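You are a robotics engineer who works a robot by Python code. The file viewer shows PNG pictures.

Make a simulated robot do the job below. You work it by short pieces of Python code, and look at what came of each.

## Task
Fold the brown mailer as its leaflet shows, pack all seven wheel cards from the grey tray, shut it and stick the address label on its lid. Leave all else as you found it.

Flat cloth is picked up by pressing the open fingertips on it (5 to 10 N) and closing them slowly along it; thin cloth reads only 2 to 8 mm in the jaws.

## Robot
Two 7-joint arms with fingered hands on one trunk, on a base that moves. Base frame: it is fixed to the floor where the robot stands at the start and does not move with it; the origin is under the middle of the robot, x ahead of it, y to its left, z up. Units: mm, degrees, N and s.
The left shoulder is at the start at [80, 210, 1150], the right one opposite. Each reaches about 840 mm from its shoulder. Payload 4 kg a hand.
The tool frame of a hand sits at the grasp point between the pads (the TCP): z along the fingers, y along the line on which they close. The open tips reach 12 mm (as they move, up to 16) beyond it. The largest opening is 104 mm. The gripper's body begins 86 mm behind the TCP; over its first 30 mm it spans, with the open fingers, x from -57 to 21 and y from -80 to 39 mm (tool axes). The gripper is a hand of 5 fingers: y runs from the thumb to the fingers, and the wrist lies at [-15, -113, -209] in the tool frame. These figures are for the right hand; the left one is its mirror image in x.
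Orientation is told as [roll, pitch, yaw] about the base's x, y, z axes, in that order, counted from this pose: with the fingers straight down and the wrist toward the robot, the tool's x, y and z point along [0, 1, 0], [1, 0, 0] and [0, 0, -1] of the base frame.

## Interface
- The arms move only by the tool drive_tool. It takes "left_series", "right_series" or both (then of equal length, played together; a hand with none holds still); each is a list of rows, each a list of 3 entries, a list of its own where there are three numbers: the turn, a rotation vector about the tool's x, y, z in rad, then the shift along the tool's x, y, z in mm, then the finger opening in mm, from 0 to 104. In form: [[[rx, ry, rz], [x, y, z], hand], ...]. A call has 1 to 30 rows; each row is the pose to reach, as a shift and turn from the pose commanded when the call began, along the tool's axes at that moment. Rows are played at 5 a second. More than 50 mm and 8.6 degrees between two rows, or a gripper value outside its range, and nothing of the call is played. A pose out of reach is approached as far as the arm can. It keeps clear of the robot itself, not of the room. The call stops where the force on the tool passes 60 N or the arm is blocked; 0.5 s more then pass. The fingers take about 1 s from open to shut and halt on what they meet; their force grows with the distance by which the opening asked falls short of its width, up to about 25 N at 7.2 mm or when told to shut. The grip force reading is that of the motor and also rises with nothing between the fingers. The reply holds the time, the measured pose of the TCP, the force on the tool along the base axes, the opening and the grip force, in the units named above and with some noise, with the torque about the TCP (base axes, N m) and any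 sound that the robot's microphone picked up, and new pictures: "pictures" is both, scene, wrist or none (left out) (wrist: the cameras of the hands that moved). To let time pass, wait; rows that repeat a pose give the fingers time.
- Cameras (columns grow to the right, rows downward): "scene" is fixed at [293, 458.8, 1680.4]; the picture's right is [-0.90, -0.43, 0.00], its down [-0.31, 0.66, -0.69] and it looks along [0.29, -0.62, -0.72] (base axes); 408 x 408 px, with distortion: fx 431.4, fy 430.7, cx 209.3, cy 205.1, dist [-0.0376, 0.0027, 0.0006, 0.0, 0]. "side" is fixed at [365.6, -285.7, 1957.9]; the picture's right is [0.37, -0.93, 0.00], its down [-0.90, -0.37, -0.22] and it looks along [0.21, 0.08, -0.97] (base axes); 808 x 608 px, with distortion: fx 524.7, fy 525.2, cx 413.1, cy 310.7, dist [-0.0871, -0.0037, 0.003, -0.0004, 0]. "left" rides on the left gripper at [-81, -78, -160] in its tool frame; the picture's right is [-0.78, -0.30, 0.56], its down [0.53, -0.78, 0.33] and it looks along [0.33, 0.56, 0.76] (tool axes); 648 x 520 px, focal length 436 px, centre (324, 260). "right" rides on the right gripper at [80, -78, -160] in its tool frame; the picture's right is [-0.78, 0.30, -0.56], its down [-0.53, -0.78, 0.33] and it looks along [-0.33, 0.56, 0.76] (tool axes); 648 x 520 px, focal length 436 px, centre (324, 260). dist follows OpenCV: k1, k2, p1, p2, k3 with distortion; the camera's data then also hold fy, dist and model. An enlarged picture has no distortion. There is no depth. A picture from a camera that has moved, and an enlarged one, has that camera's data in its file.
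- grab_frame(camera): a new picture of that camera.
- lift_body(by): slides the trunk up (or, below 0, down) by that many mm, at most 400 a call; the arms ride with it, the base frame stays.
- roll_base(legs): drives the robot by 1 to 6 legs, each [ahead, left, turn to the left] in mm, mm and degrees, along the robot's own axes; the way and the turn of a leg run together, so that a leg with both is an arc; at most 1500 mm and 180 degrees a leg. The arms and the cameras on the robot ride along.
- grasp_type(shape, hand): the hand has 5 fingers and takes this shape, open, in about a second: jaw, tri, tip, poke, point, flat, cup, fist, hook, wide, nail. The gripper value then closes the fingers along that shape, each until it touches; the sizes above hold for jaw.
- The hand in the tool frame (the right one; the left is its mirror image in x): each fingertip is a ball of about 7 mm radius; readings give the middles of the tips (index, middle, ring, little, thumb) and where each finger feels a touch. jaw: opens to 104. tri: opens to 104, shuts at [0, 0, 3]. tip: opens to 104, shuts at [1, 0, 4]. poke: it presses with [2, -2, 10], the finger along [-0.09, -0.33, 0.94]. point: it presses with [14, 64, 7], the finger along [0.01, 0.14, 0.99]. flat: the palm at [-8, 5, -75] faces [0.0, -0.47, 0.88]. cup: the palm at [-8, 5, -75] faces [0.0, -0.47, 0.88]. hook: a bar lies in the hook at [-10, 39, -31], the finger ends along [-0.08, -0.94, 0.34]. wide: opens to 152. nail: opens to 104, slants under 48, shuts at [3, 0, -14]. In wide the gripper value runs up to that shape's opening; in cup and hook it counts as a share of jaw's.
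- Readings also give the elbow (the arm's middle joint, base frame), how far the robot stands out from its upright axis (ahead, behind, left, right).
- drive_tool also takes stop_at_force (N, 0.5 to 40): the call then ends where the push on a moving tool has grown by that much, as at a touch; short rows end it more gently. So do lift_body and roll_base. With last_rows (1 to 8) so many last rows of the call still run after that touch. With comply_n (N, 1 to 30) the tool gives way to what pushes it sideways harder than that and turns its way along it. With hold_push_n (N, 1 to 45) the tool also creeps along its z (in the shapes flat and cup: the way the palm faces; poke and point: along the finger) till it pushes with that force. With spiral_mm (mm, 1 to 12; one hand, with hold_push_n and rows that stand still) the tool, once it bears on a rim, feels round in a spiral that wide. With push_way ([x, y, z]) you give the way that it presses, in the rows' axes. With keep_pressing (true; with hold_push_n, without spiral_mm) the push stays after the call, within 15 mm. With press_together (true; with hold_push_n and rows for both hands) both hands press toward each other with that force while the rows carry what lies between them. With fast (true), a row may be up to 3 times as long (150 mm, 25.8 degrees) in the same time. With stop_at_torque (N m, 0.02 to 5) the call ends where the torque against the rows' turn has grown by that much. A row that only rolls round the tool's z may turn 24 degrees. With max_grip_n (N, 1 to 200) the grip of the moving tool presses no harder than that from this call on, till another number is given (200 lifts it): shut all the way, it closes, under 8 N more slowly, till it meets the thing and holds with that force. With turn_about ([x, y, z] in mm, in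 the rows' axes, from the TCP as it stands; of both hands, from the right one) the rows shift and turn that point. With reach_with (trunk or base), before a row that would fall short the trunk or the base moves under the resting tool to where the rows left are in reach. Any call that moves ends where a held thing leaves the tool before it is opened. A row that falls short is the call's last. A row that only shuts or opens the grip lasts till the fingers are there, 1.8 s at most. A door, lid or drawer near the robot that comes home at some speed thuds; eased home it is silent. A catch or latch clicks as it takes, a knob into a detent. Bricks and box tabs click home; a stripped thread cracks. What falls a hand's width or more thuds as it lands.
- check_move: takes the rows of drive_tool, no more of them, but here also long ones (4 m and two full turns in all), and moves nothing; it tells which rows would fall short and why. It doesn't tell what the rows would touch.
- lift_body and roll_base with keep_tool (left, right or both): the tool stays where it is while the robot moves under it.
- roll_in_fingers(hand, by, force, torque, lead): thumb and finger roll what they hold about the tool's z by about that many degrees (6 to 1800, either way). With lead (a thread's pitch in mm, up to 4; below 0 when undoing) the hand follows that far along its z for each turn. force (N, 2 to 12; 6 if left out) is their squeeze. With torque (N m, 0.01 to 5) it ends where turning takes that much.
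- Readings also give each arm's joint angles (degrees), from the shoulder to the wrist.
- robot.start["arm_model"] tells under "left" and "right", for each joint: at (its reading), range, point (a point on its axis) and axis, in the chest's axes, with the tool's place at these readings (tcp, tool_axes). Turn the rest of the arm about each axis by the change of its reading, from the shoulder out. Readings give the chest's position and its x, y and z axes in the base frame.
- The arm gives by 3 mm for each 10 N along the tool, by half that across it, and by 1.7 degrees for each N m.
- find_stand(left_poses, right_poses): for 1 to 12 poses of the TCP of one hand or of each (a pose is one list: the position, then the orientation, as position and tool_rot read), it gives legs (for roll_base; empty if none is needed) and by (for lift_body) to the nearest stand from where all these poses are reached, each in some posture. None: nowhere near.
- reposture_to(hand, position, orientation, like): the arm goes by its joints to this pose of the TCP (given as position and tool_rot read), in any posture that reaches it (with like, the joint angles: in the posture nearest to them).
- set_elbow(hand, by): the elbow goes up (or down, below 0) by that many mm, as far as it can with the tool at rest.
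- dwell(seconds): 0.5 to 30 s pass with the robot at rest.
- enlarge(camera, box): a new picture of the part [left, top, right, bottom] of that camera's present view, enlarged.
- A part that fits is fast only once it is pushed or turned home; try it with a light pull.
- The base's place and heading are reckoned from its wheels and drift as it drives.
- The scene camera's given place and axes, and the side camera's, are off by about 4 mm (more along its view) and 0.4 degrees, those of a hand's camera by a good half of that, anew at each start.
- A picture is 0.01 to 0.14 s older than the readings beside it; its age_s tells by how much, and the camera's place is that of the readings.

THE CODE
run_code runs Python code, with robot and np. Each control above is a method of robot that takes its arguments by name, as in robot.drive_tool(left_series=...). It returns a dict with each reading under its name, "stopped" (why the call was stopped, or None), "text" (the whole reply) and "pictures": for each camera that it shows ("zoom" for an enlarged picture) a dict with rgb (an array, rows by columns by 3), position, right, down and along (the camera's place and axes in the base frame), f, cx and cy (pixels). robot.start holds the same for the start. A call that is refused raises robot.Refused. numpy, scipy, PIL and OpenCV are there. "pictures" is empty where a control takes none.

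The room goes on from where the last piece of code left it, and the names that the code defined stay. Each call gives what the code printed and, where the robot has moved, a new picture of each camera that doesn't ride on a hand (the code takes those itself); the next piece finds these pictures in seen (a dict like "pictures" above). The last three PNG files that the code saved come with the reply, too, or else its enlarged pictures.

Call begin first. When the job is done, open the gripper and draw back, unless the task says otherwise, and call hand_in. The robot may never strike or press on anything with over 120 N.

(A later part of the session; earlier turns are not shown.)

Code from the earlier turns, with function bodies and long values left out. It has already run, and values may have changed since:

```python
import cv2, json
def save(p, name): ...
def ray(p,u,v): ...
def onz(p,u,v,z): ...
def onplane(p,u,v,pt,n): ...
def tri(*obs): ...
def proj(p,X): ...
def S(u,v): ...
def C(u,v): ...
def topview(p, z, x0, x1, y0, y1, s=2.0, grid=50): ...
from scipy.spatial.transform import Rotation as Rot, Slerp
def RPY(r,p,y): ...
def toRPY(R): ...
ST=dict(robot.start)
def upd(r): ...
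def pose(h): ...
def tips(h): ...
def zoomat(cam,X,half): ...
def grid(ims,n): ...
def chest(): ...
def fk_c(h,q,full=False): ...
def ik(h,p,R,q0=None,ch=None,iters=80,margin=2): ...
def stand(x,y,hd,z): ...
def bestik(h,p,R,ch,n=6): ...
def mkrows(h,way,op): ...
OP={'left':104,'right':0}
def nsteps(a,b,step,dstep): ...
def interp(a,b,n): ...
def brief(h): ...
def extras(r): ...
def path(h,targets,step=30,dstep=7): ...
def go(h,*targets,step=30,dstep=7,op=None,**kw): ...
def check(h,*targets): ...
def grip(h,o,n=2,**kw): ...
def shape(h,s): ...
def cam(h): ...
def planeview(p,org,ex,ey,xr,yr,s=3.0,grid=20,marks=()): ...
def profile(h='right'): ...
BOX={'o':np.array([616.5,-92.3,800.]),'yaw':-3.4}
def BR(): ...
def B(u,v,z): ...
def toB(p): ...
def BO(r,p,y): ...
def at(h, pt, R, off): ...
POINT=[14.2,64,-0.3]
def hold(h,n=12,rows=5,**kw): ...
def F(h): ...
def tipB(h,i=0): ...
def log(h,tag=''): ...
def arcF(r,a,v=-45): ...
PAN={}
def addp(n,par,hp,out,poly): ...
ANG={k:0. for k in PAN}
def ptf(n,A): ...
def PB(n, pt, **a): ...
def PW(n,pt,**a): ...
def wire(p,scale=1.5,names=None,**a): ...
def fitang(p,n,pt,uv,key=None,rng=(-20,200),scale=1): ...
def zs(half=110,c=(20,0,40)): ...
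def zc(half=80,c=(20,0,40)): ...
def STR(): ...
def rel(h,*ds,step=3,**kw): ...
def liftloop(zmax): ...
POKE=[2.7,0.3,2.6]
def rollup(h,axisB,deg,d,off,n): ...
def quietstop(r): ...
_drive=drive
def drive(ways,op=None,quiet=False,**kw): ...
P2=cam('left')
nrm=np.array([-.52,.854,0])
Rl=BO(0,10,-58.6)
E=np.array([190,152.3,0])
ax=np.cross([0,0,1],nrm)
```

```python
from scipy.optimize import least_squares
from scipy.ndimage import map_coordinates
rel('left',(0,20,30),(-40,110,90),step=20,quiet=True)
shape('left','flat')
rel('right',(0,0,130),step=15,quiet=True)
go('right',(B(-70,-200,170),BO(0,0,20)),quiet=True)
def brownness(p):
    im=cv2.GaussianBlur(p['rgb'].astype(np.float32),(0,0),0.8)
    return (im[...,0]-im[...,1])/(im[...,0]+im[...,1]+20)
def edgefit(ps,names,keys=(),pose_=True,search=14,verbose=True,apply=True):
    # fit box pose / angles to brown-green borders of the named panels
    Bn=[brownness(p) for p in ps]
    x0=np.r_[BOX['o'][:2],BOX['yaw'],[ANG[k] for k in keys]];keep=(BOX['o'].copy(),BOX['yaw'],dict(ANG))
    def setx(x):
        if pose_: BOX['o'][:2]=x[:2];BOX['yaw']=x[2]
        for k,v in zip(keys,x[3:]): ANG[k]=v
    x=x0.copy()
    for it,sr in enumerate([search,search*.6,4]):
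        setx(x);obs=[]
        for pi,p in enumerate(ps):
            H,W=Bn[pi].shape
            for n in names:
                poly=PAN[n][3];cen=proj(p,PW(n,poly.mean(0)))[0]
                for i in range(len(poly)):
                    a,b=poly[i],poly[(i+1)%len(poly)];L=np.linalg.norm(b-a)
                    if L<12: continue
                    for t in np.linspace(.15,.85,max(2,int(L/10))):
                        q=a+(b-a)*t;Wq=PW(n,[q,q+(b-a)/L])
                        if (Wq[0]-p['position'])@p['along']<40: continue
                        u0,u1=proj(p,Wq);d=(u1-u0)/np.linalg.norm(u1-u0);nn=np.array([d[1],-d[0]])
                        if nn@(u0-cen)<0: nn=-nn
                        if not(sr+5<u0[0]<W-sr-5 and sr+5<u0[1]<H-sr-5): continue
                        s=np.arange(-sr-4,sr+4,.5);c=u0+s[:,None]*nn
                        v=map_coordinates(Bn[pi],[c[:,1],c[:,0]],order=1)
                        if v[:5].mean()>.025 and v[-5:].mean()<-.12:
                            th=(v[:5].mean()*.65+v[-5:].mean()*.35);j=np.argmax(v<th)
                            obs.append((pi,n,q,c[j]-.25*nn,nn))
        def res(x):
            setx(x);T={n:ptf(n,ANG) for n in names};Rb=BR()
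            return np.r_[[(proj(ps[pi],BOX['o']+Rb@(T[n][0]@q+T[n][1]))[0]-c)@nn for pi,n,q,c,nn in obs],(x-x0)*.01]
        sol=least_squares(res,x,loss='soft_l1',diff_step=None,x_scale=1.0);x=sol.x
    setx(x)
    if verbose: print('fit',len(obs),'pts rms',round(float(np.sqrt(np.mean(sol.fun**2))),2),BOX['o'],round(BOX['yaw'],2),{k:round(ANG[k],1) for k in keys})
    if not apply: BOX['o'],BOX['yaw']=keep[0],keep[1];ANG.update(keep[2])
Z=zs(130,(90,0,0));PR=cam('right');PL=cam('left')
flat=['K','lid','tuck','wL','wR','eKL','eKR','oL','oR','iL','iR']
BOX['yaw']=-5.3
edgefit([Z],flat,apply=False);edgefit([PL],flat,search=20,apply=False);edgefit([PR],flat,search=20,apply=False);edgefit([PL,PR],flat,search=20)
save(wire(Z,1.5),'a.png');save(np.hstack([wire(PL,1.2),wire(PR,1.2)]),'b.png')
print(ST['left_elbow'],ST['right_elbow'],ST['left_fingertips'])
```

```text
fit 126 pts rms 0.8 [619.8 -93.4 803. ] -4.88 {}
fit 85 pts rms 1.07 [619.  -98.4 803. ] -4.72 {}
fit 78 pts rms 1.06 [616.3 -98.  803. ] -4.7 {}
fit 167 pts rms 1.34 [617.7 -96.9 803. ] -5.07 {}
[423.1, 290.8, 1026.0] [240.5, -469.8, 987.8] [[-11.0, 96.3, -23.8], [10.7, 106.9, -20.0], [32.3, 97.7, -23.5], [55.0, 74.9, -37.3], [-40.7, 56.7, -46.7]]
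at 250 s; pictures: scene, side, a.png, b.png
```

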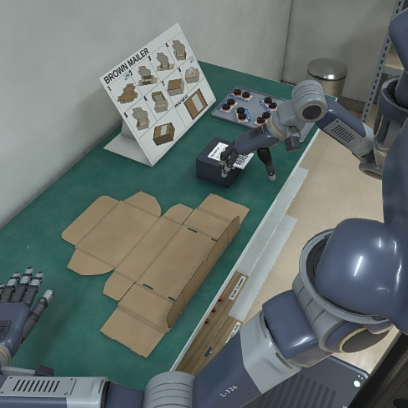

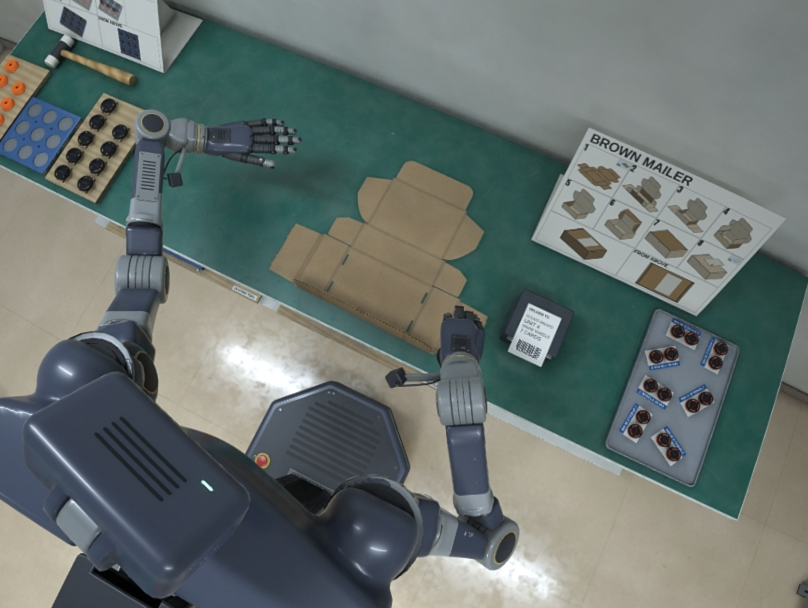

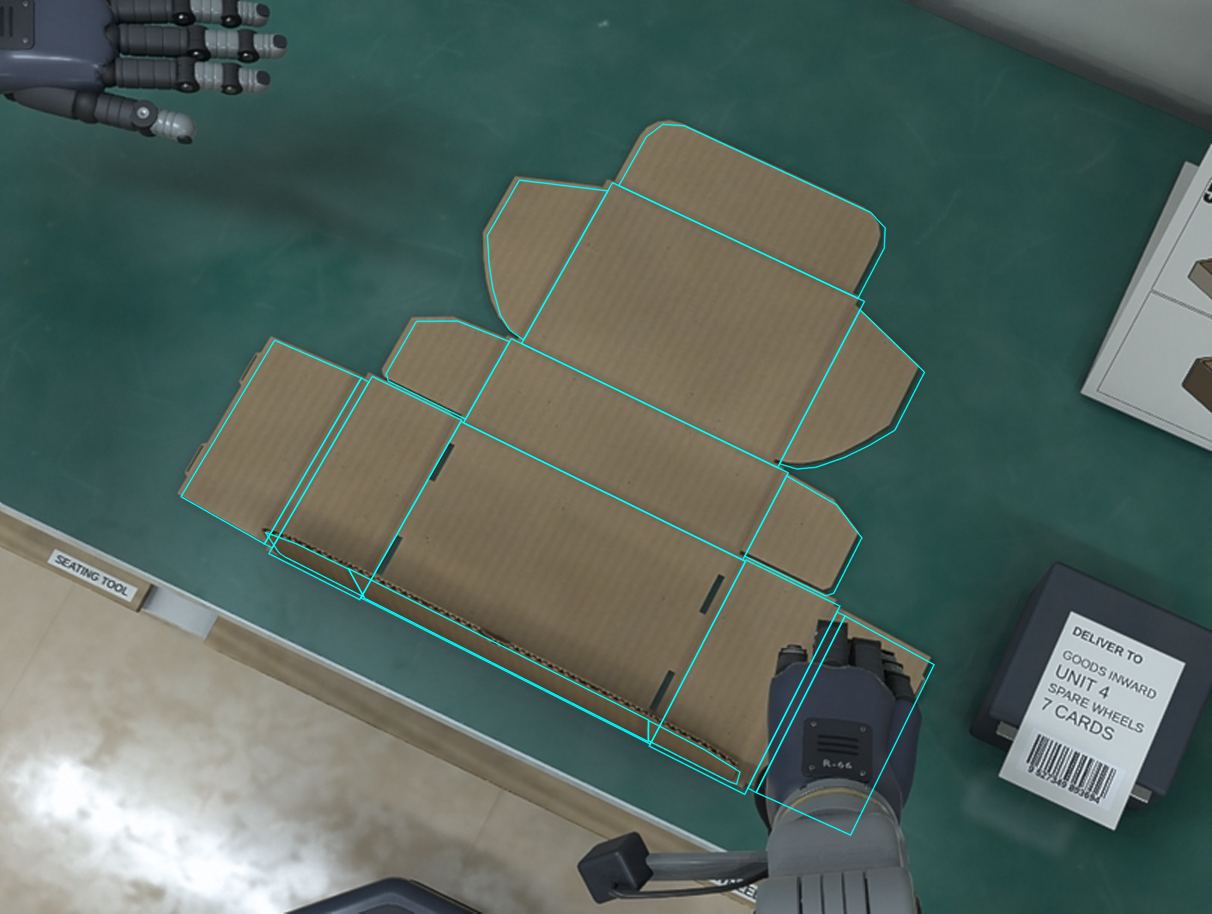

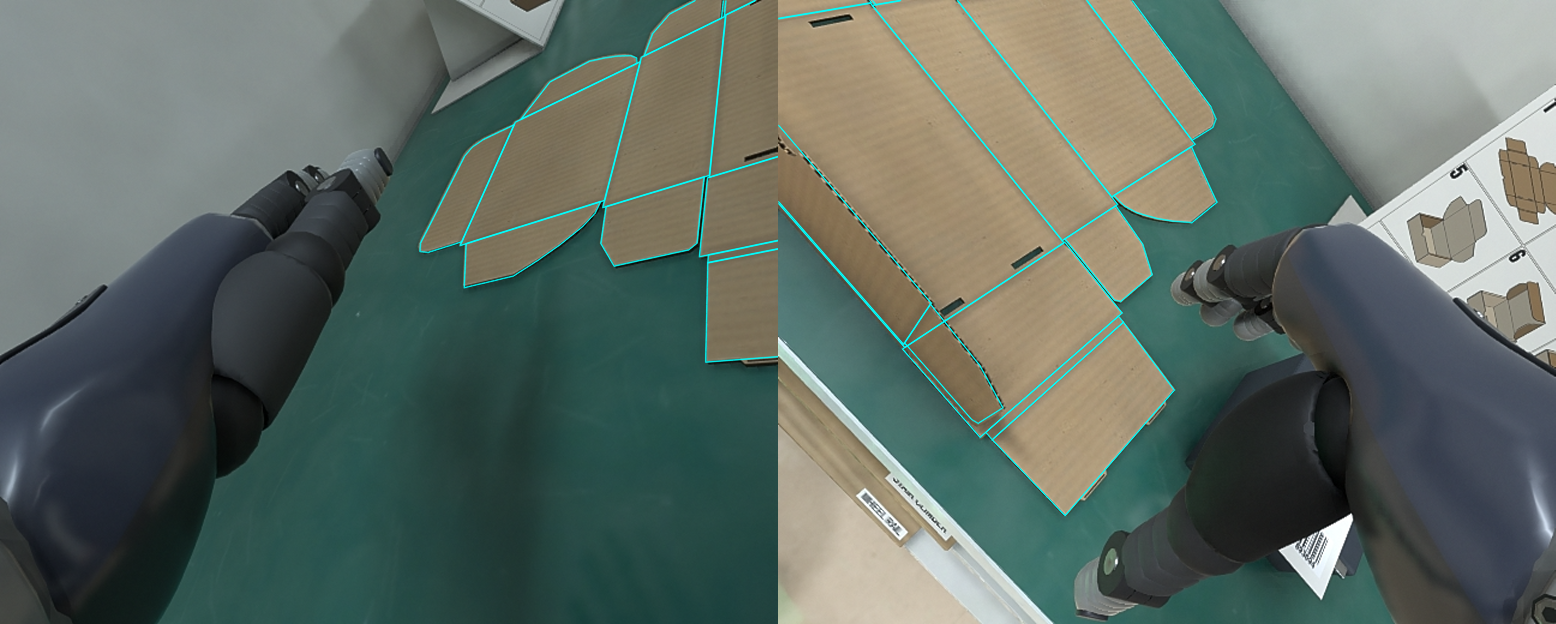

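```python
BOX['o'][:2]=[617.6,-98];BOX['yaw']=-4.75;ANG['F']=93
SOFF=np.array([-2.2,-4.5,0])
def zs(half=110,c=(20,0,40)):
    p=dict(zoomat('side',B(*c),half));p['position']=p['position']+SOFF;return p
upd(robot.lift_body(by=-40))
shape('right','tri');grip('right',50,n=5,quiet=True);print(ST['right_fingertips'])
Rg=BO(0,0,0)
print(check('right',(B(-67,45,120),Rg),(B(-67,45,50),Rg),(B(-102,45,55),Rg),(B(-92,45,135),BO(6,10,0))))
go('right',(B(-67,45,110),Rg));print(ST['right_elbow'],ST['right_joint angles'])
FLAT=[-10.7,105,-19]
Rl=BO(0,-20,-65)
print(check('left',at('left',B(215-35,200,40),Rl,FLAT),at('left',B(215-35,115,6),Rl,FLAT)))
save(wire(cam('right')),'a.png')
```

```text
[[6.9, 32.3, 3.5], [-9.5, 31.5, 3.6], [-25.1, -6.5, -55.8], [-36.3, -8.2, -62.3], [-0.5, -32.7, 2.7]]
every row is in reach
right fingertips at the last pose, as now bent (base frame): [[561.0, -40.0, 930.0], [559.0, -57.0, 928.0], [529.0, -77.0, 991.0], [528.0, -88.0, 997.0], [497.0, -43.0, 941.0]]
right: p[555.6 -47.1 912.2] rpy[ 0.2  0.  -4.9] F[0.1 0.1 0.2] T[0.01, 0.02, 0.03] w49.2 g0.1  err 1.4
    None ["right joints allow a turn about the tool's z of: [0.0, -250.0]"]
[439.0, -312.8, 966.8] [-0.7, 45.9, -68.1, 109.6, 8.5, -113.6, 73.0]
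every row is in reach
left fingertips at the last pose, as now bent (base frame): [[783.0, 5.0, 811.0], [807.0, 2.0, 811.0], [824.0, 19.0, 812.0], [836.0, 51.0, 816.0], [739.0, 36.0, 819.0]]
at 259 s; pictures: scene, side, a.png
```

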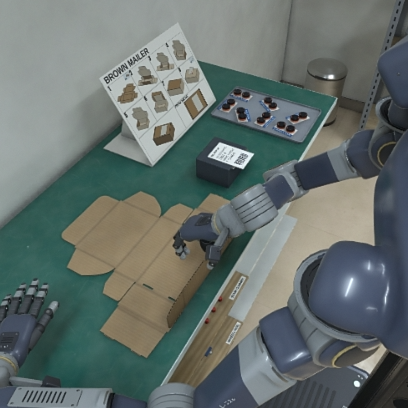

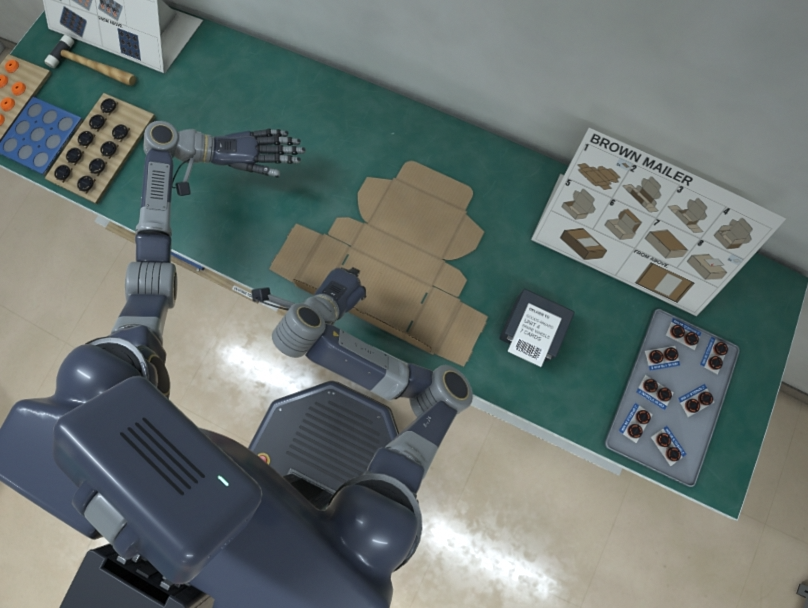

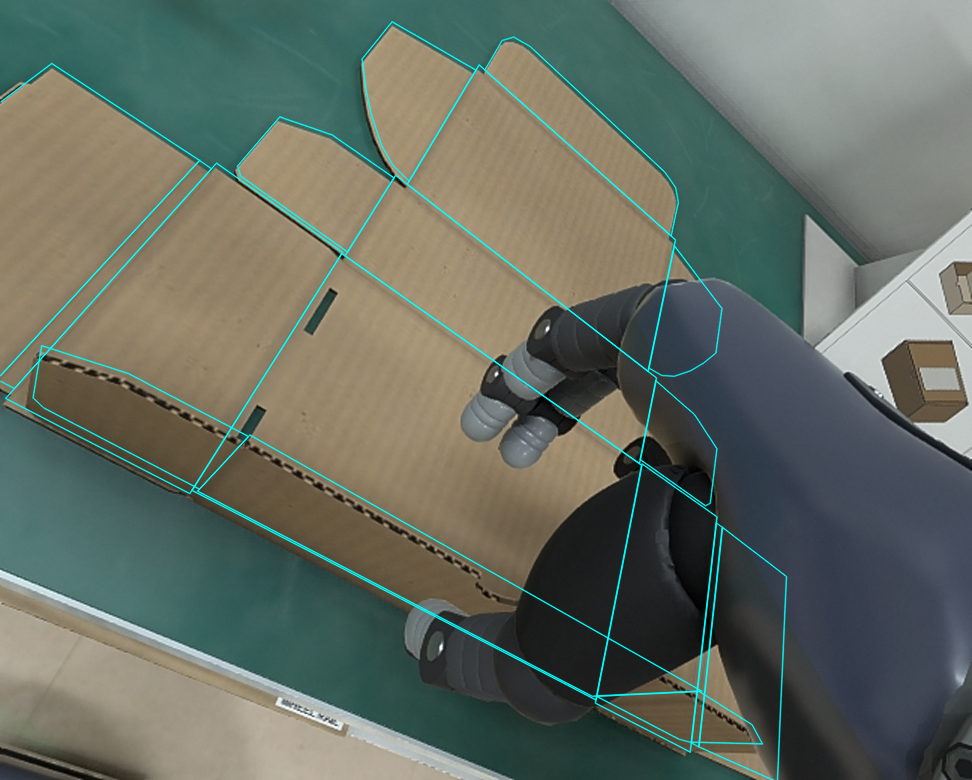

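```python
ANG['F']=92
go('right',(B(-68,45,52),Rg),step=10);print(ST['right_elbow'])
grip('right',14,n=4,quiet=True)
r=grip('right',0,n=4,max_grip_n=14);print(ST['right_fingertips'])
G0=toB(pose('right')[0])
BOXold=(BOX['o'].copy(),BOX['yaw'])
BOX['yaw']=-3.4;BOX['o']=np.array([582.,-95.,803.])
go('right',(B(G0[0]+30,G0[1],58),BO(0,0,-1)),(B(G0[0],G0[1],58),BO(0,0,0)),step=5)
go('right',(B(G0[0]+14,G0[1]-10,140),BO(7,8,0)),step=6,dstep=2);print(ST['right_elbow'])
go('left',at('left',B(190,250,45),BO(0,-20,-65),FLAT));print(ST['left_elbow'])
save(wire(cam('left')),'a.png');save(zc(110,(80,0,40)),'b.png')
```

```text
right: p[552.7 -47.6 856.8] rpy[-0.4 -0.2 -4.7] F[ 0.3 -0.2  0.7] T[0.03, 0.01, -0.02] w49.2 g0.1  err 2.0
    None ["right joints allow a turn about the tool's z of: [10.0, -250.0]"]
[411.8, -327.5, 947.4]
right: p[552.  -48.7 856.7] rpy[-0.3 -0.2 -4.7] F[-0.4  0.6  0.3] T[0.0, 0.0, -0.01] w0.0 g13.6 {'right_touch': [[9.2, 1.5, 4.2], [-9.0, 2.1, 3.9], None, None, [-0.1, -1.0, 3.2]]} err 1.6
    None ['left_mean force: [0.05, -0.06, -0.21]', 'right_mean force: [-0.08, -0.15, 0.14]', 'right_touch: [[9.2, 1.5, 4.2], [-9.0, 2.1, 3.9], -, -, [-0.1, -1.0, 3.2]]', "right joints allow a turn about the tool's z of: [10.0, -250.0]"]
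[[8.9, 5.6, 4.1], [-8.8, 7.4, 3.5], [-24.7, -5.9, -64.8], [-36.6, -5.6, -70.3], [0.1, -6.1, 2.9]]
right: p[516.6 -47.5 860.3] rpy[ 0.   0.1 -3.7] F[ 0.6  0.3 -0.6] T[-0.01, 0.0, -0.02] w0.0 g14.0 {'right_touch': [[8.4, 0.6, 3.7], [-8.2, 1.5, 4.1], None, None, [0.1, -1.3, 2.5]]} err 1.5
    None ['right_touch: [[8.4, 0.6, 3.7], [-8.2, 1.5, 4.1], -, -, [0.1, -1.3, 2.5]]', "right joints allow a turn about the tool's z of: [10.0, -260.0]"]
right: p[528.6 -58.2 942.4] rpy[ 7.1  8.1 -3. ] F[-0.1  0.  -0.2] T[0.0, -0.01, -0.01] w0.0 g14.1 {'right_touch': [[9.3, 2.0, 4.1], [-8.6, 2.1, 2.9], None, None, [-0.1, -1.4, 3.0]]} err 0.6
    None ['right_touch: [[9.3, 2.0, 4.1], [-8.6, 2.1, 2.9], -, -, [-0.1, -1.4, 3.0]]', "right joints allow a turn about the tool's z of: [100.0, -250.0]"]
[450.2, -333.6, 982.4]
left: p[742.9 222.9 795.7] rpy[  0.1 -20.3 -68.5] F[-0.8  0.3 -0.3] T[-0.02, -0.02, -0.02] w0.3 g0.1  err 2.6
    None ['right_touch: [[9.6, 1.8, 4.1], [-9.0, 1.7, 2.6], -, -, [-0.3, -1.1, 3.6]]', "left joints allow a turn about the tool's z of: [30.0, -230.0]"]
[409.3, 282.1, 964.3]
at 272 s; pictures: scene, side, a.png, b.png
```

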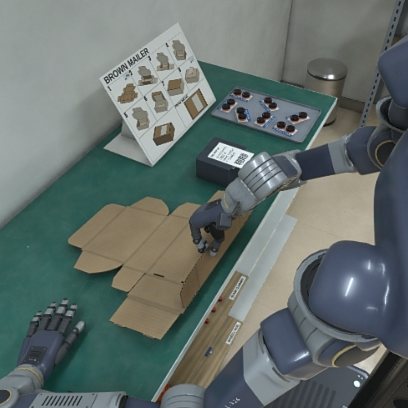

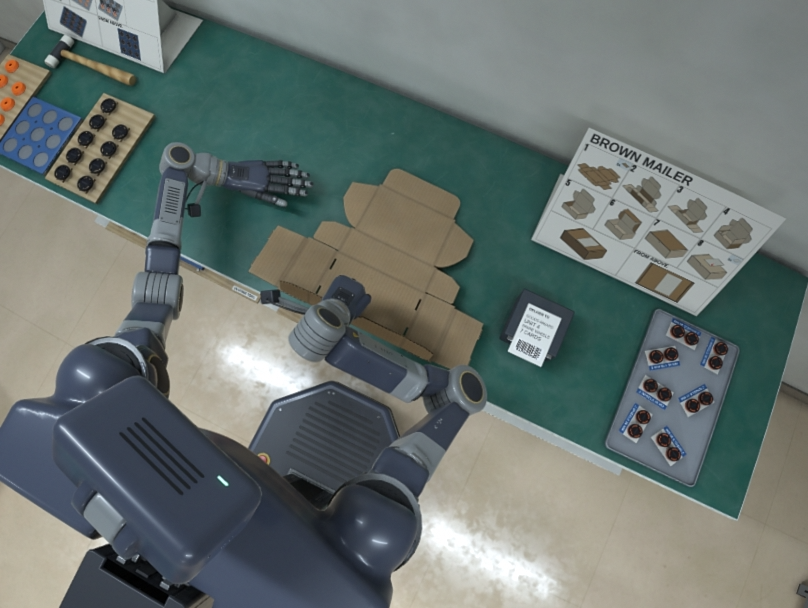

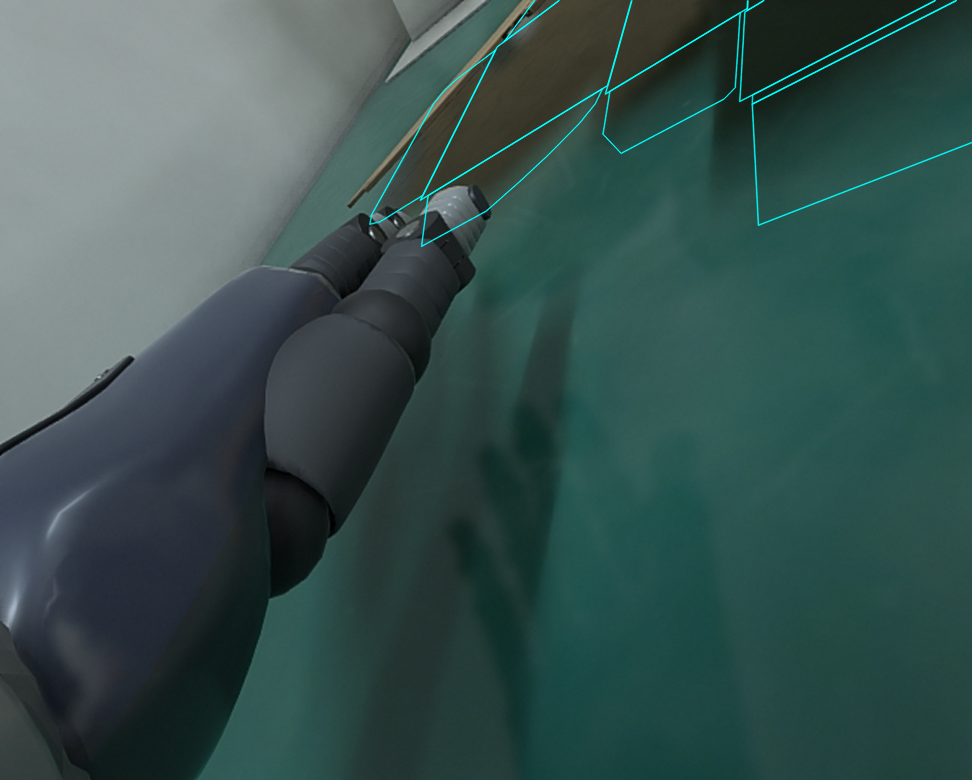

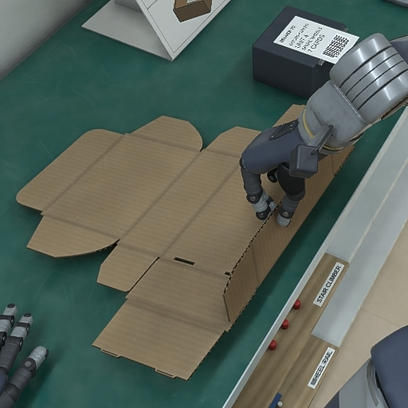

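```python
Zc=zc(55,(150,120,40));Z=zs(70,(150,120,40))
save(cv2.resize(Zc['rgb'],None,fx=2,fy=2,interpolation=cv2.INTER_CUBIC),'a.png');save(Z,'b.png')
```

```text
at 272 s; pictures: a.png, b.png
```

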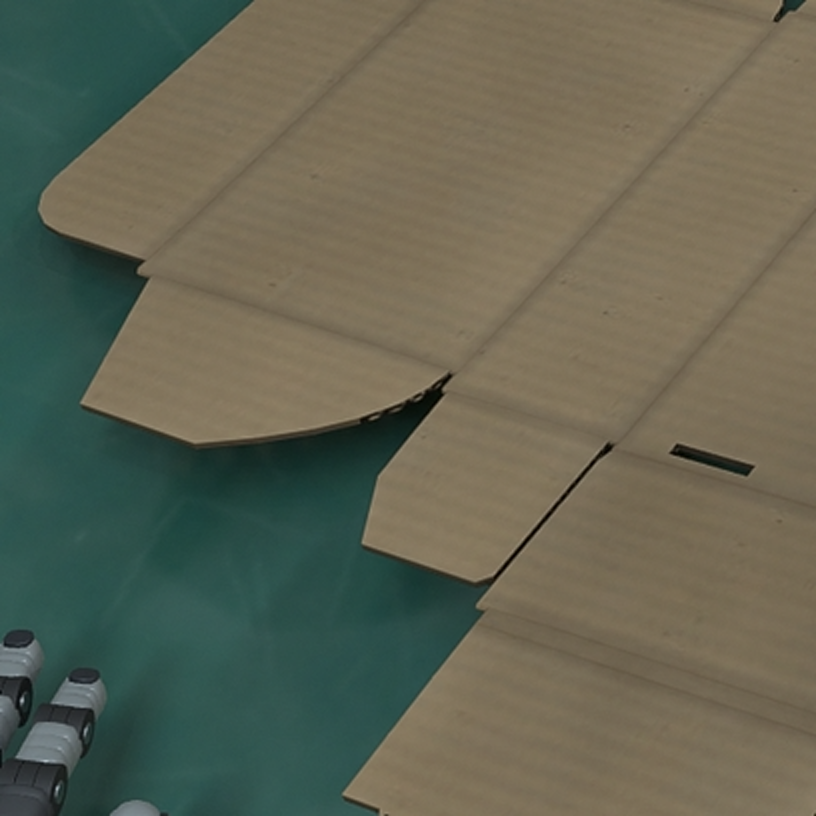

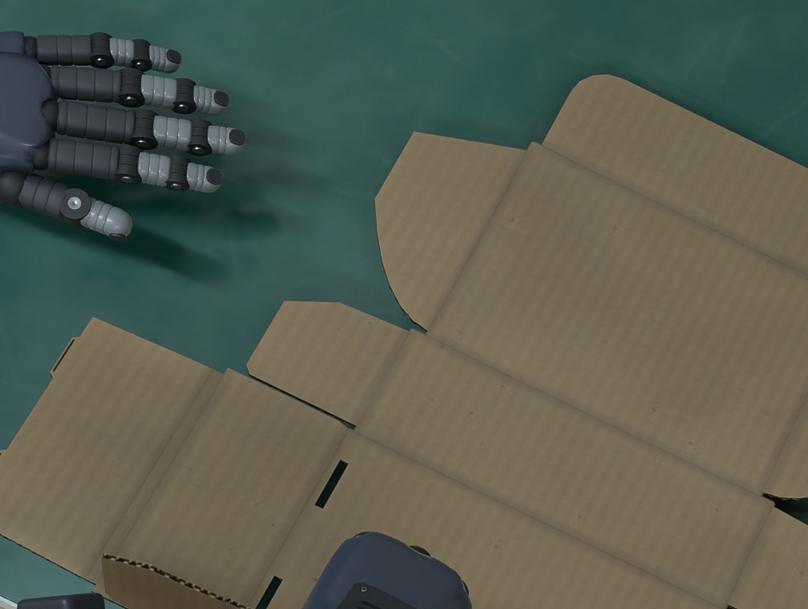

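```python
for n,a,b in[('wing far',(414,132),(81,404)),('wing near',(375,200),(196,443)),('lid corner',(531,141),(138,271)),('ear',(284,301),(362,544)),('flap',(93,317),(343,796)),('notch',(427,331),(452,373)),('mid tip',(234,138),(18,655))]:
    x,e=tri((Z,*a),(Zc,b[0]/2,b[1]/2));print(n,toB(x),e)
print(toB(tips('left')))
```

```text
wing far [247.2 164.7  31.9] [2.5, 2.5]
wing near [199.2 162.7  40.7] [2.5, 2.5]
lid corner [274.9 107.8  20. ] [2.5, 2.5]
ear [121.8 174.4  56.3] [2.3, 2.3]
flap [ 65.3 251.6  77.1] [1.9, 1.9]
notch [143.5 102.8  42.6] [2.4, 2.4]
mid tip [198.  248.1  40.2] [1.6, 1.6]
[[166.3 247.8  48.4]
 [190.7 246.7  48.6]
 [206.2 264.8  48.7]
 [215.7 298.1  53.8]
 [120.4 276.2  56.1]]
at 272 s; pictures: none, as the robot has not moved
```

```python
Rl=BO(0,-20,-80)
print(check('left',at('left',B(175,230,9),Rl,FLAT),at('left',B(194,95,8),Rl,FLAT)))
go('right',(B(G0[0]+16,G0[1]-12,160),BO(9,10,0)),step=6,dstep=2,quiet=True)
go('left',at('left',B(172,240,30),Rl,FLAT),quiet=True)
go('left',at('left',B(175,225,9),Rl,FLAT),step=8,stop_at_force=3);print(ST['left_elbow'],toB(tips('left')))
go('left',at('left',B(196,95,8),Rl,FLAT),step=6,stop_at_force=2.5);print(ST['left_elbow'],toB(tips('left')))
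save(zc(90,(100,80,40)),'a.png');save(zs(120,(100,80,40)),'b.png')
```

```text
left hand would fall short: row 1 (row 1: joint 4 at its end (1 is at the shoulder); short by 5.0 mm and 2.0 degrees; another posture of the arm reaches the last pose; with reach_with the robot looks for a place from which the rows are in reach)
left fingertips at the last pose, as now bent (base frame): [[759.0, -3.0, 812.0], [782.0, -13.0, 812.0], [803.0, 0.0, 813.0], [821.0, 28.0, 817.0], [724.0, 37.0, 820.0]]
left: p[746.6 226.4 780.3] rpy[  0.4 -19.9 -83.3] F[-0.1  0.3 -0.2] T[0.03, 0.03, -0.01] w0.3 g0.1  err 27.8
    None ['left hand out of reach, approached as far as the arm can: row 1 (row 1: joint 4 at its end (1 is at the shoulder); short by 8.0 mm and 0.0 degrees)', 'right_touch: [[8.7, 1.7, 4.1], [-9.1, 1.9, 3.9], -, -, [0.5, -0.8, 2.7]]', "left joints allow a turn about the tool's z of: [0.0, -230.0]"]
[480.3, 276.2, 1038.2] [[148.7 247.4  32.4]
 [172.1 240.2  32.6]
 [191.6 253.7  32.9]
 [209.2 283.5  38.2]
 [111.4 286.5  40.2]]
left: p[761.2  78.9 756.2] rpy[  0.4 -19.9 -83.2] F[-0.3 -0.3 -0.4] T[0.02, 0.01, 0.01] w0.3 g0.1  err 1.4
    None ['right_touch: [[9.1, 2.7, 4.0], [-10.1, 1.9, 3.1], -, -, [-0.9, -1.4, 3.2]]', "left joints allow a turn about the tool's z of: [10.0, -210.0]"]
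[455.9, 223.7, 973.8] [[172.2 101.1   8.3]
 [195.6  93.9   8.5]
 [215.  107.4   8.8]
 [232.6 137.2  14.1]
 [134.8 140.   16.1]]
at 283 s; pictures: scene, side, a.png, b.png
```

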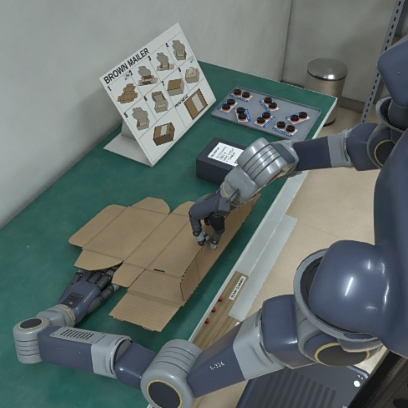

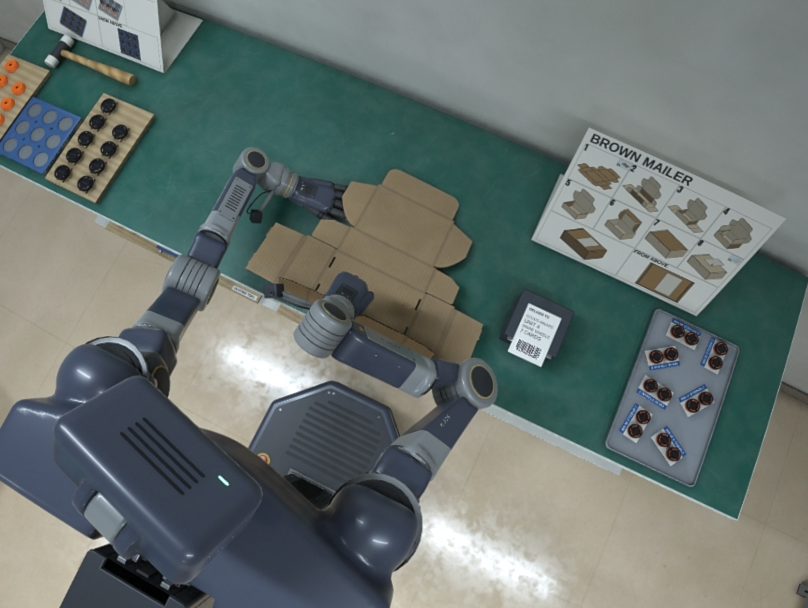

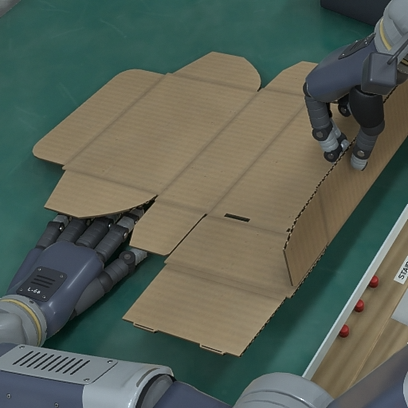

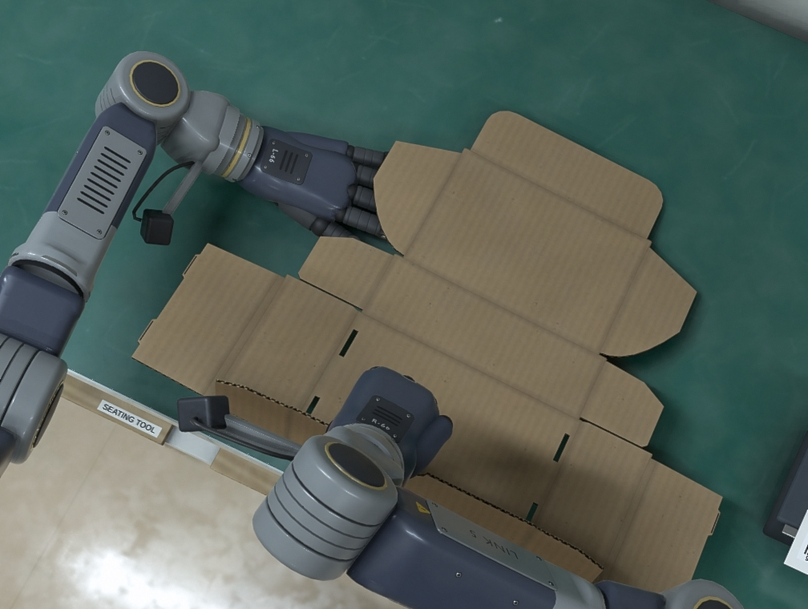

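```python
go('right',(B(G0[0]+4,G0[1]-3,80),BO(5,3,0)),step=6,dstep=2,quiet=True)
r=go('right',(B(G0[0]+1,G0[1]-1,56),BO(3,0,0)),step=3,dstep=2,stop_at_force=2);log('left')
grip('right',40,n=5,quiet=True)
rel('right',(0,0,75),step=12,quiet=True)
shape('right','jaw');OP['right']=104
go('right',(B(-20,-10,150),BO(0,0,45)),(B(0,10,110),BO(0,-1,90)));print(ST['right_elbow'])
save(wire(cam('right')),'a.png');save(wire(zs(120,(100,40,40))),'b.png')
```

```text
right: p[517.3 -49.  859.5] rpy[ 3.3 -0.3 -3.5] F[ 0.6 -0.3 -0.1] T[-0.01, 0.0, -0.02] w0.0 g14.5 {'right_touch': [[7.8, 1.4, 3.3], [-10.2, 1.9, 3.9], None, None, [-0.8, -1.1, 3.0]]} err 1.4
    None ['left_touch: [-, [8.3, 58.4, -73.3], -, -, -]', 'right_touch: [[7.8, 1.4, 3.3], [-10.2, 1.9, 3.9], -, -, [-0.8, -1.1, 3.0]]', "right joints allow a turn about the tool's z of: [70.0, -80.0]"]
 tip [171.3  99.6  10.5] F [ 0.6  1.2 -0.7] other F [ 0.6 -0.3 -0.1] touch [1]
right: p[581.9 -85.5 912.7] rpy[ 0.2 -0.9 86.7] F[ 0.6 -0.3  0.2] T[0.03, -0.01, -0.02] w102.9 g0.0  err 0.9
    None ['left_touch: [-, [9.8, 59.8, -71.9], -, -, -]', "right joints allow a turn about the tool's z of: [180.0, -150.0]"]
[447.0, -464.2, 1075.4]
at 297 s; pictures: scene, side, a.png, b.png
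```

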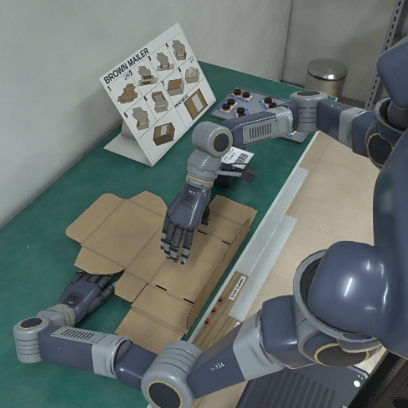

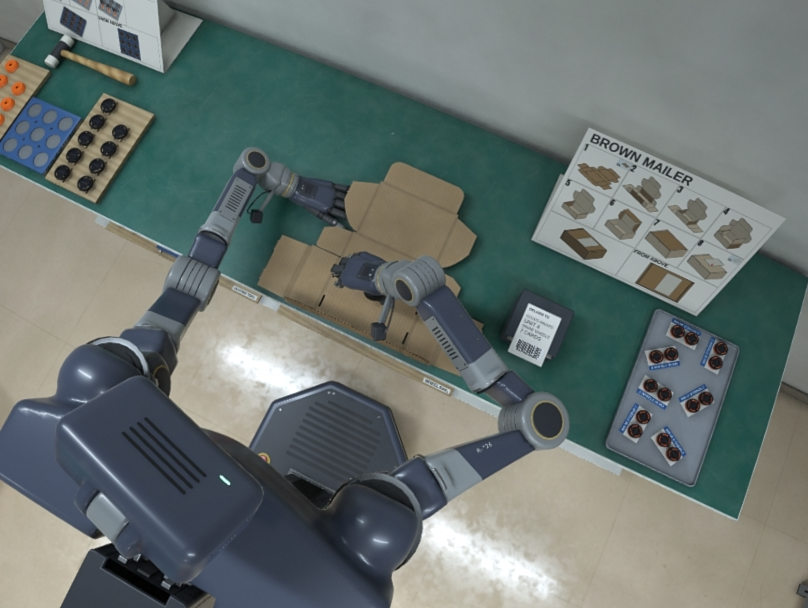

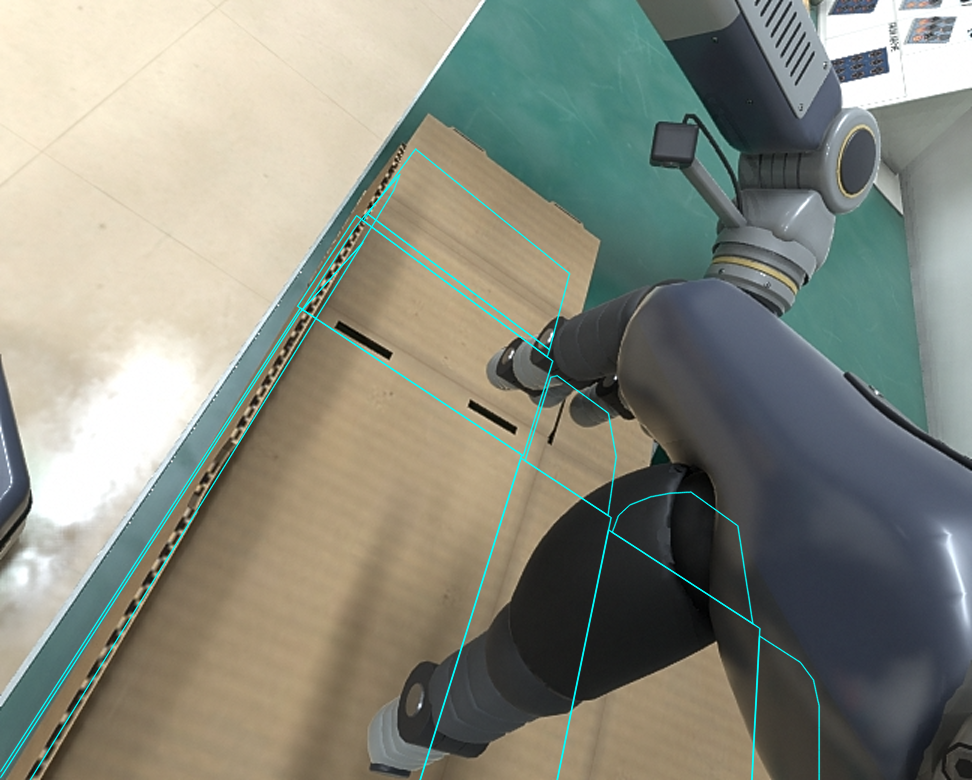

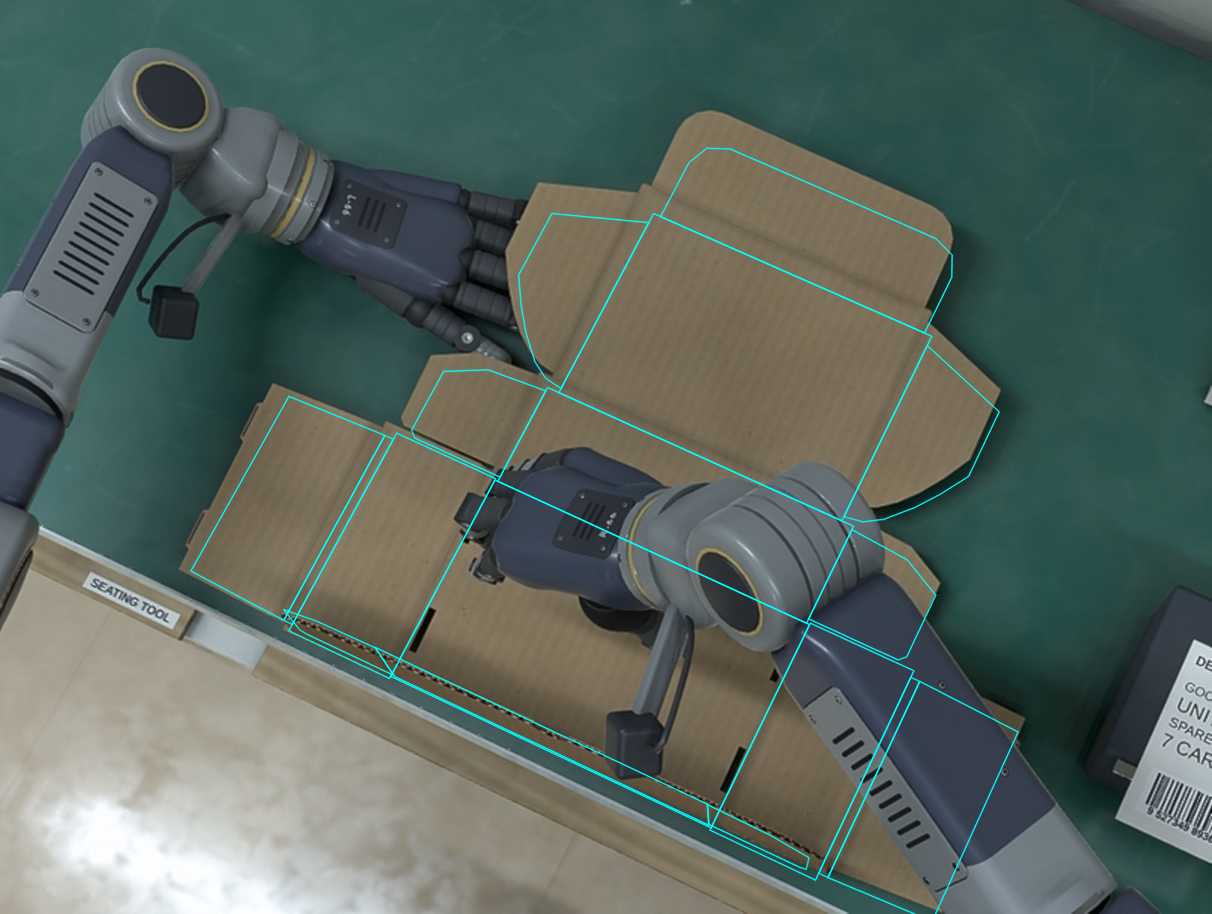

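```python
go('right',(B(-18,0,40),BO(0,-1,90)),step=12,quiet=True)
go('right',(B(-18,0,14),BO(0,-1,90)),step=4,quiet=True,stop_at_force=8)
hold('right',22,rows=8);log('left')
PR=cam('right');edgefit([PR],['oL','iL'],search=20,apply=False)
save(wire(PR),'a.png');save(wire(zs(120,(100,40,40)),K=14),'b.png')
```

```text
right: p[565.1 -95.2 812.2] rpy[-0.3 -2.2 86.2] F[-0.8 -5.1 22.1] T[0.45, -0.12, 0.01] w96.6 g0.0 {'right_touch': [None, [-9.6, 62.2, 12.3], None, None, [0.7, -63.9, 6.3]]} err 6.6
    None ['left_mean force: [0.53, 0.95, -0.39]', 'left_touch: [[-13.2, 70.4, -62.8], -, -, -, [-45.1, 59.6, -51.5]]', 'right_mean force: [0.08, -2.9, 16.73]', 'right_still pressing with: 22', 'right_touch: [-, [-9.6, 62.2, 12.3], -, -, [0.7, -63.9, 6.3]]', "right joints allow a turn about the tool's z of: [130.0, -150.0]"]
 tip [170.3 101.1   8.7] F [ 0.1  1.5 -0.2] other F [-0.5 -5.1 22.1] touch [0, 4]
fit 29 pts rms 0.62 [ 585.4 -100.5  803. ] -1.9 {}
at 303 s; pictures: scene, side, a.png, b.png
```

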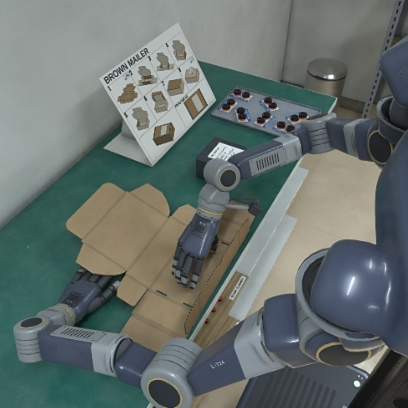

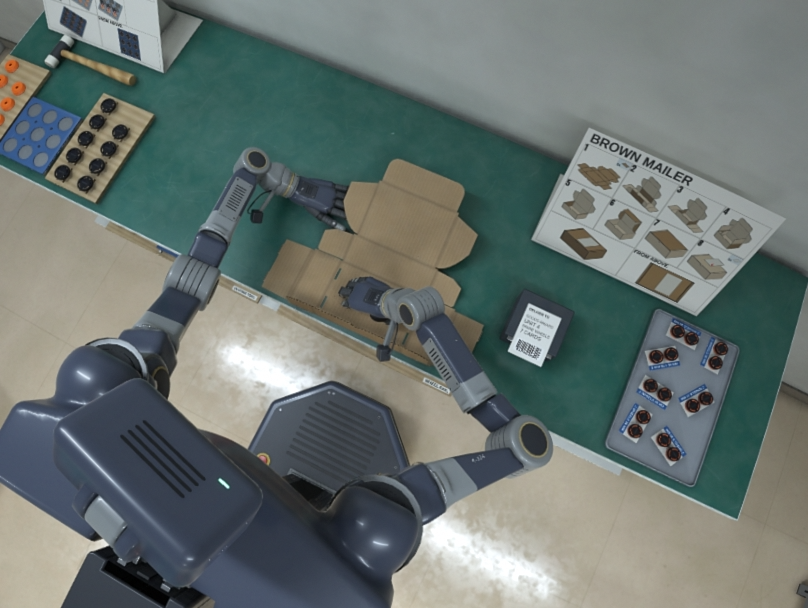

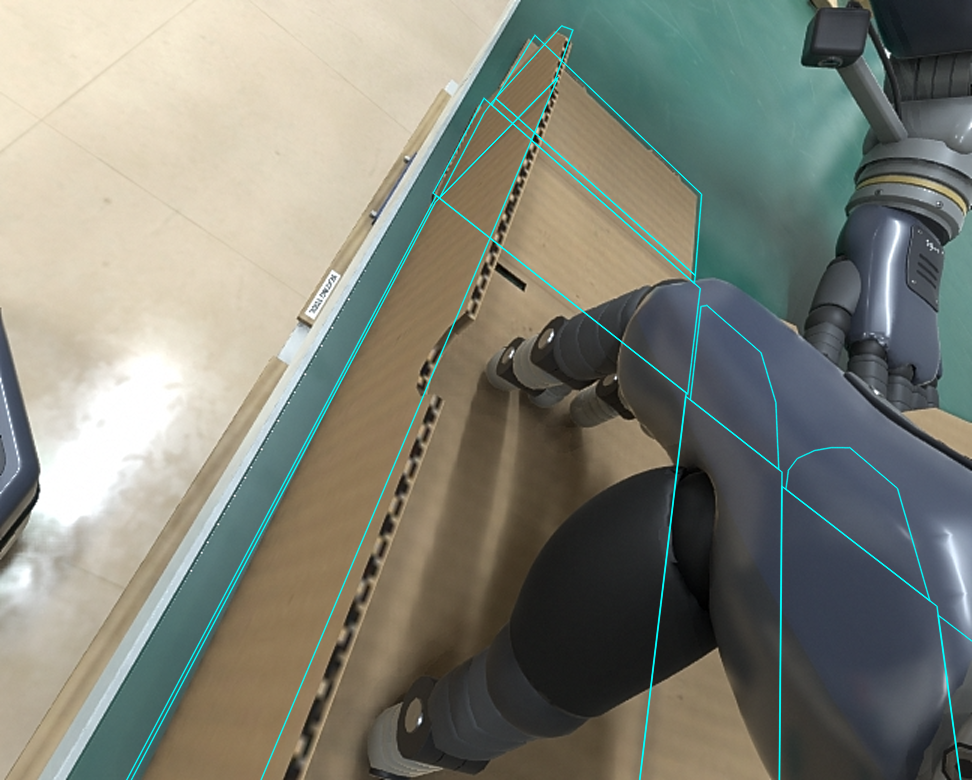

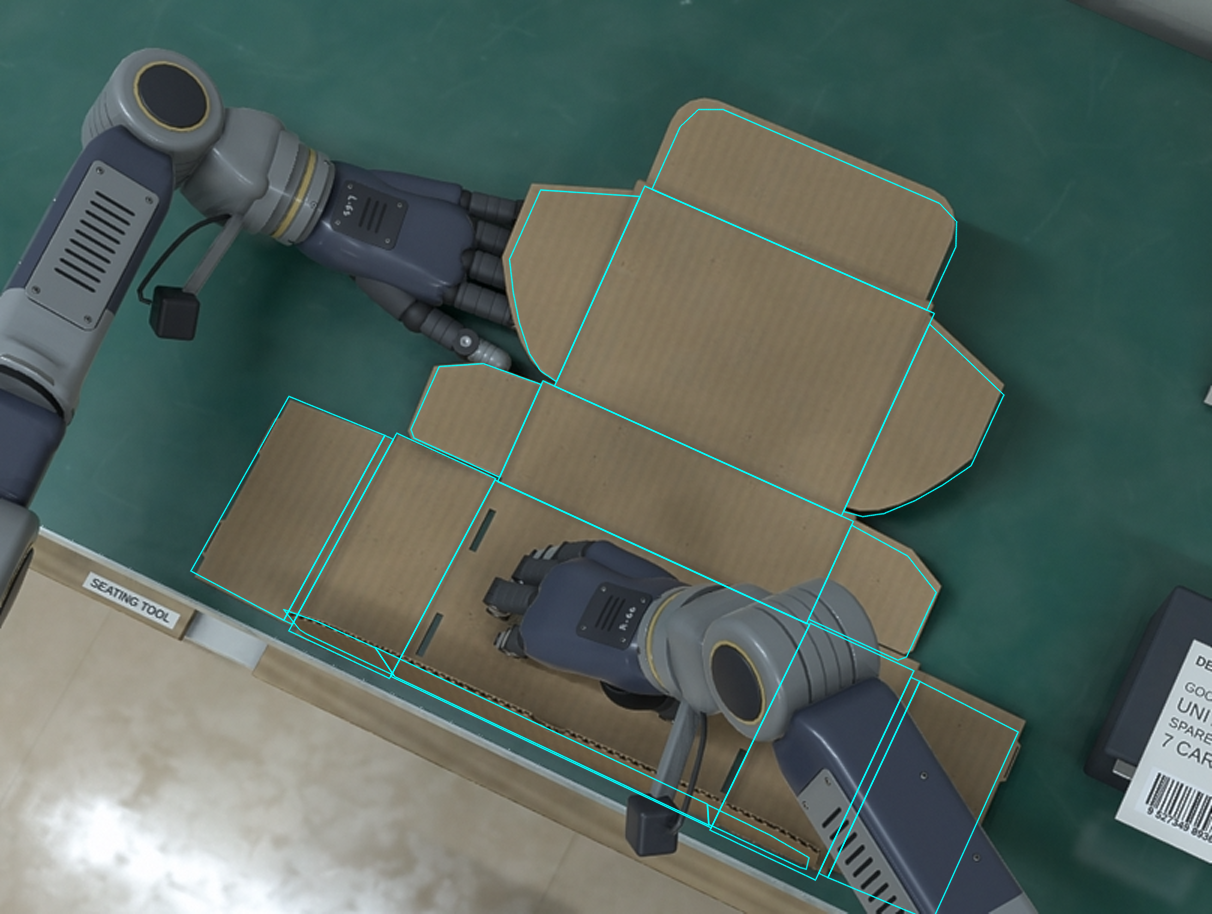

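```python
BOX['o'][:2]=[585.4,-100];BOX['yaw']=-2.0
TH=[41,57,-47]
def rotB(axis,deg,R): return Rot.from_rotvec(BR()@np.array(axis,float)*np.radians(deg)).as_matrix()@R
def arcK(r,a,v): return B(69.5+r*np.cos(np.radians(a)),v,-1+r*np.sin(np.radians(a)))
print(toB(tips('left')),ST['left_fingertips'][4])
Ra=rotB((0,1,0),-25,BO(0,-20,-82));Rb=rotB((0,1,0),-25,BO(0,-20,-90))
W=[at('left',B(141,140,15),Ra,TH),at('left',arcK(85,13,100),Ra,TH),at('left',arcK(100,22,88),Ra,TH),at('left',arcK(105,35,85),Rb,TH),at('left',arcK(105,50,85),Rb,TH),at('left',arcK(100,66,85),Rb,TH),at('left',arcK(55,66,85),Rb,TH),at('left',arcK(55,120,85),Rb,TH)]
print(check('left',*W))
def logL(tag=''):
    print(tag,'thumb',tipB('left',4),'F',F('left'),'other F',F('right'),'touch',[i for i,t in enumerate(ST.get('left_touch') or []) if t is not None],'elbow z',ST['left_elbow'][2])
for w in W[:4]:
    r=go('left',w,step=4,dstep=3,quiet=True,stop_at_force=8);logL()
    if r['stopped']: break
save(zc(90,(100,80,40)),'a.png');save(wire(zs(120,(100,40,40)),K=35,lid=8),'b.png')
```

```text
[[169.2 101.8   8.7]
 [194.1  94.3   7.7]
 [213.5 106.4   8.8]
 [231.9 135.7  14.1]
 [134.4 141.8  16.1]] [-40.4, 56.0, -46.7]
every row is in reach
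left fingertips at the last pose, as now bent (base frame): [[661.0, -61.0, 852.0], [680.0, -74.0, 864.0], [700.0, -65.0, 874.0], [719.0, -40.0, 887.0], [632.0, -17.0, 851.0]]
 thumb [141.7 140.1  14.9] F [ 1.2  1.3 -1.2] other F [ 0.9 -4.6 21.9] touch [1] elbow z 946.5
 thumb [152.5 102.3  18.7] F [ 1.4  1.1 -2.1] other F [-0.  -5.3 21. ] touch [1] elbow z 945.9
 thumb [163.9  88.2  34.3] F [ 1.   0.8 -1.7] other F [ 0.7 -3.  20.6] touch [] elbow z 953.7
 thumb [155.4  83.6  58.6] F [ 0.8  1.7 -2.8] other F [-0.5 -3.8 21.7] touch [] elbow z 971.9
at 315 s; pictures: scene, side, a.png, b.png
```

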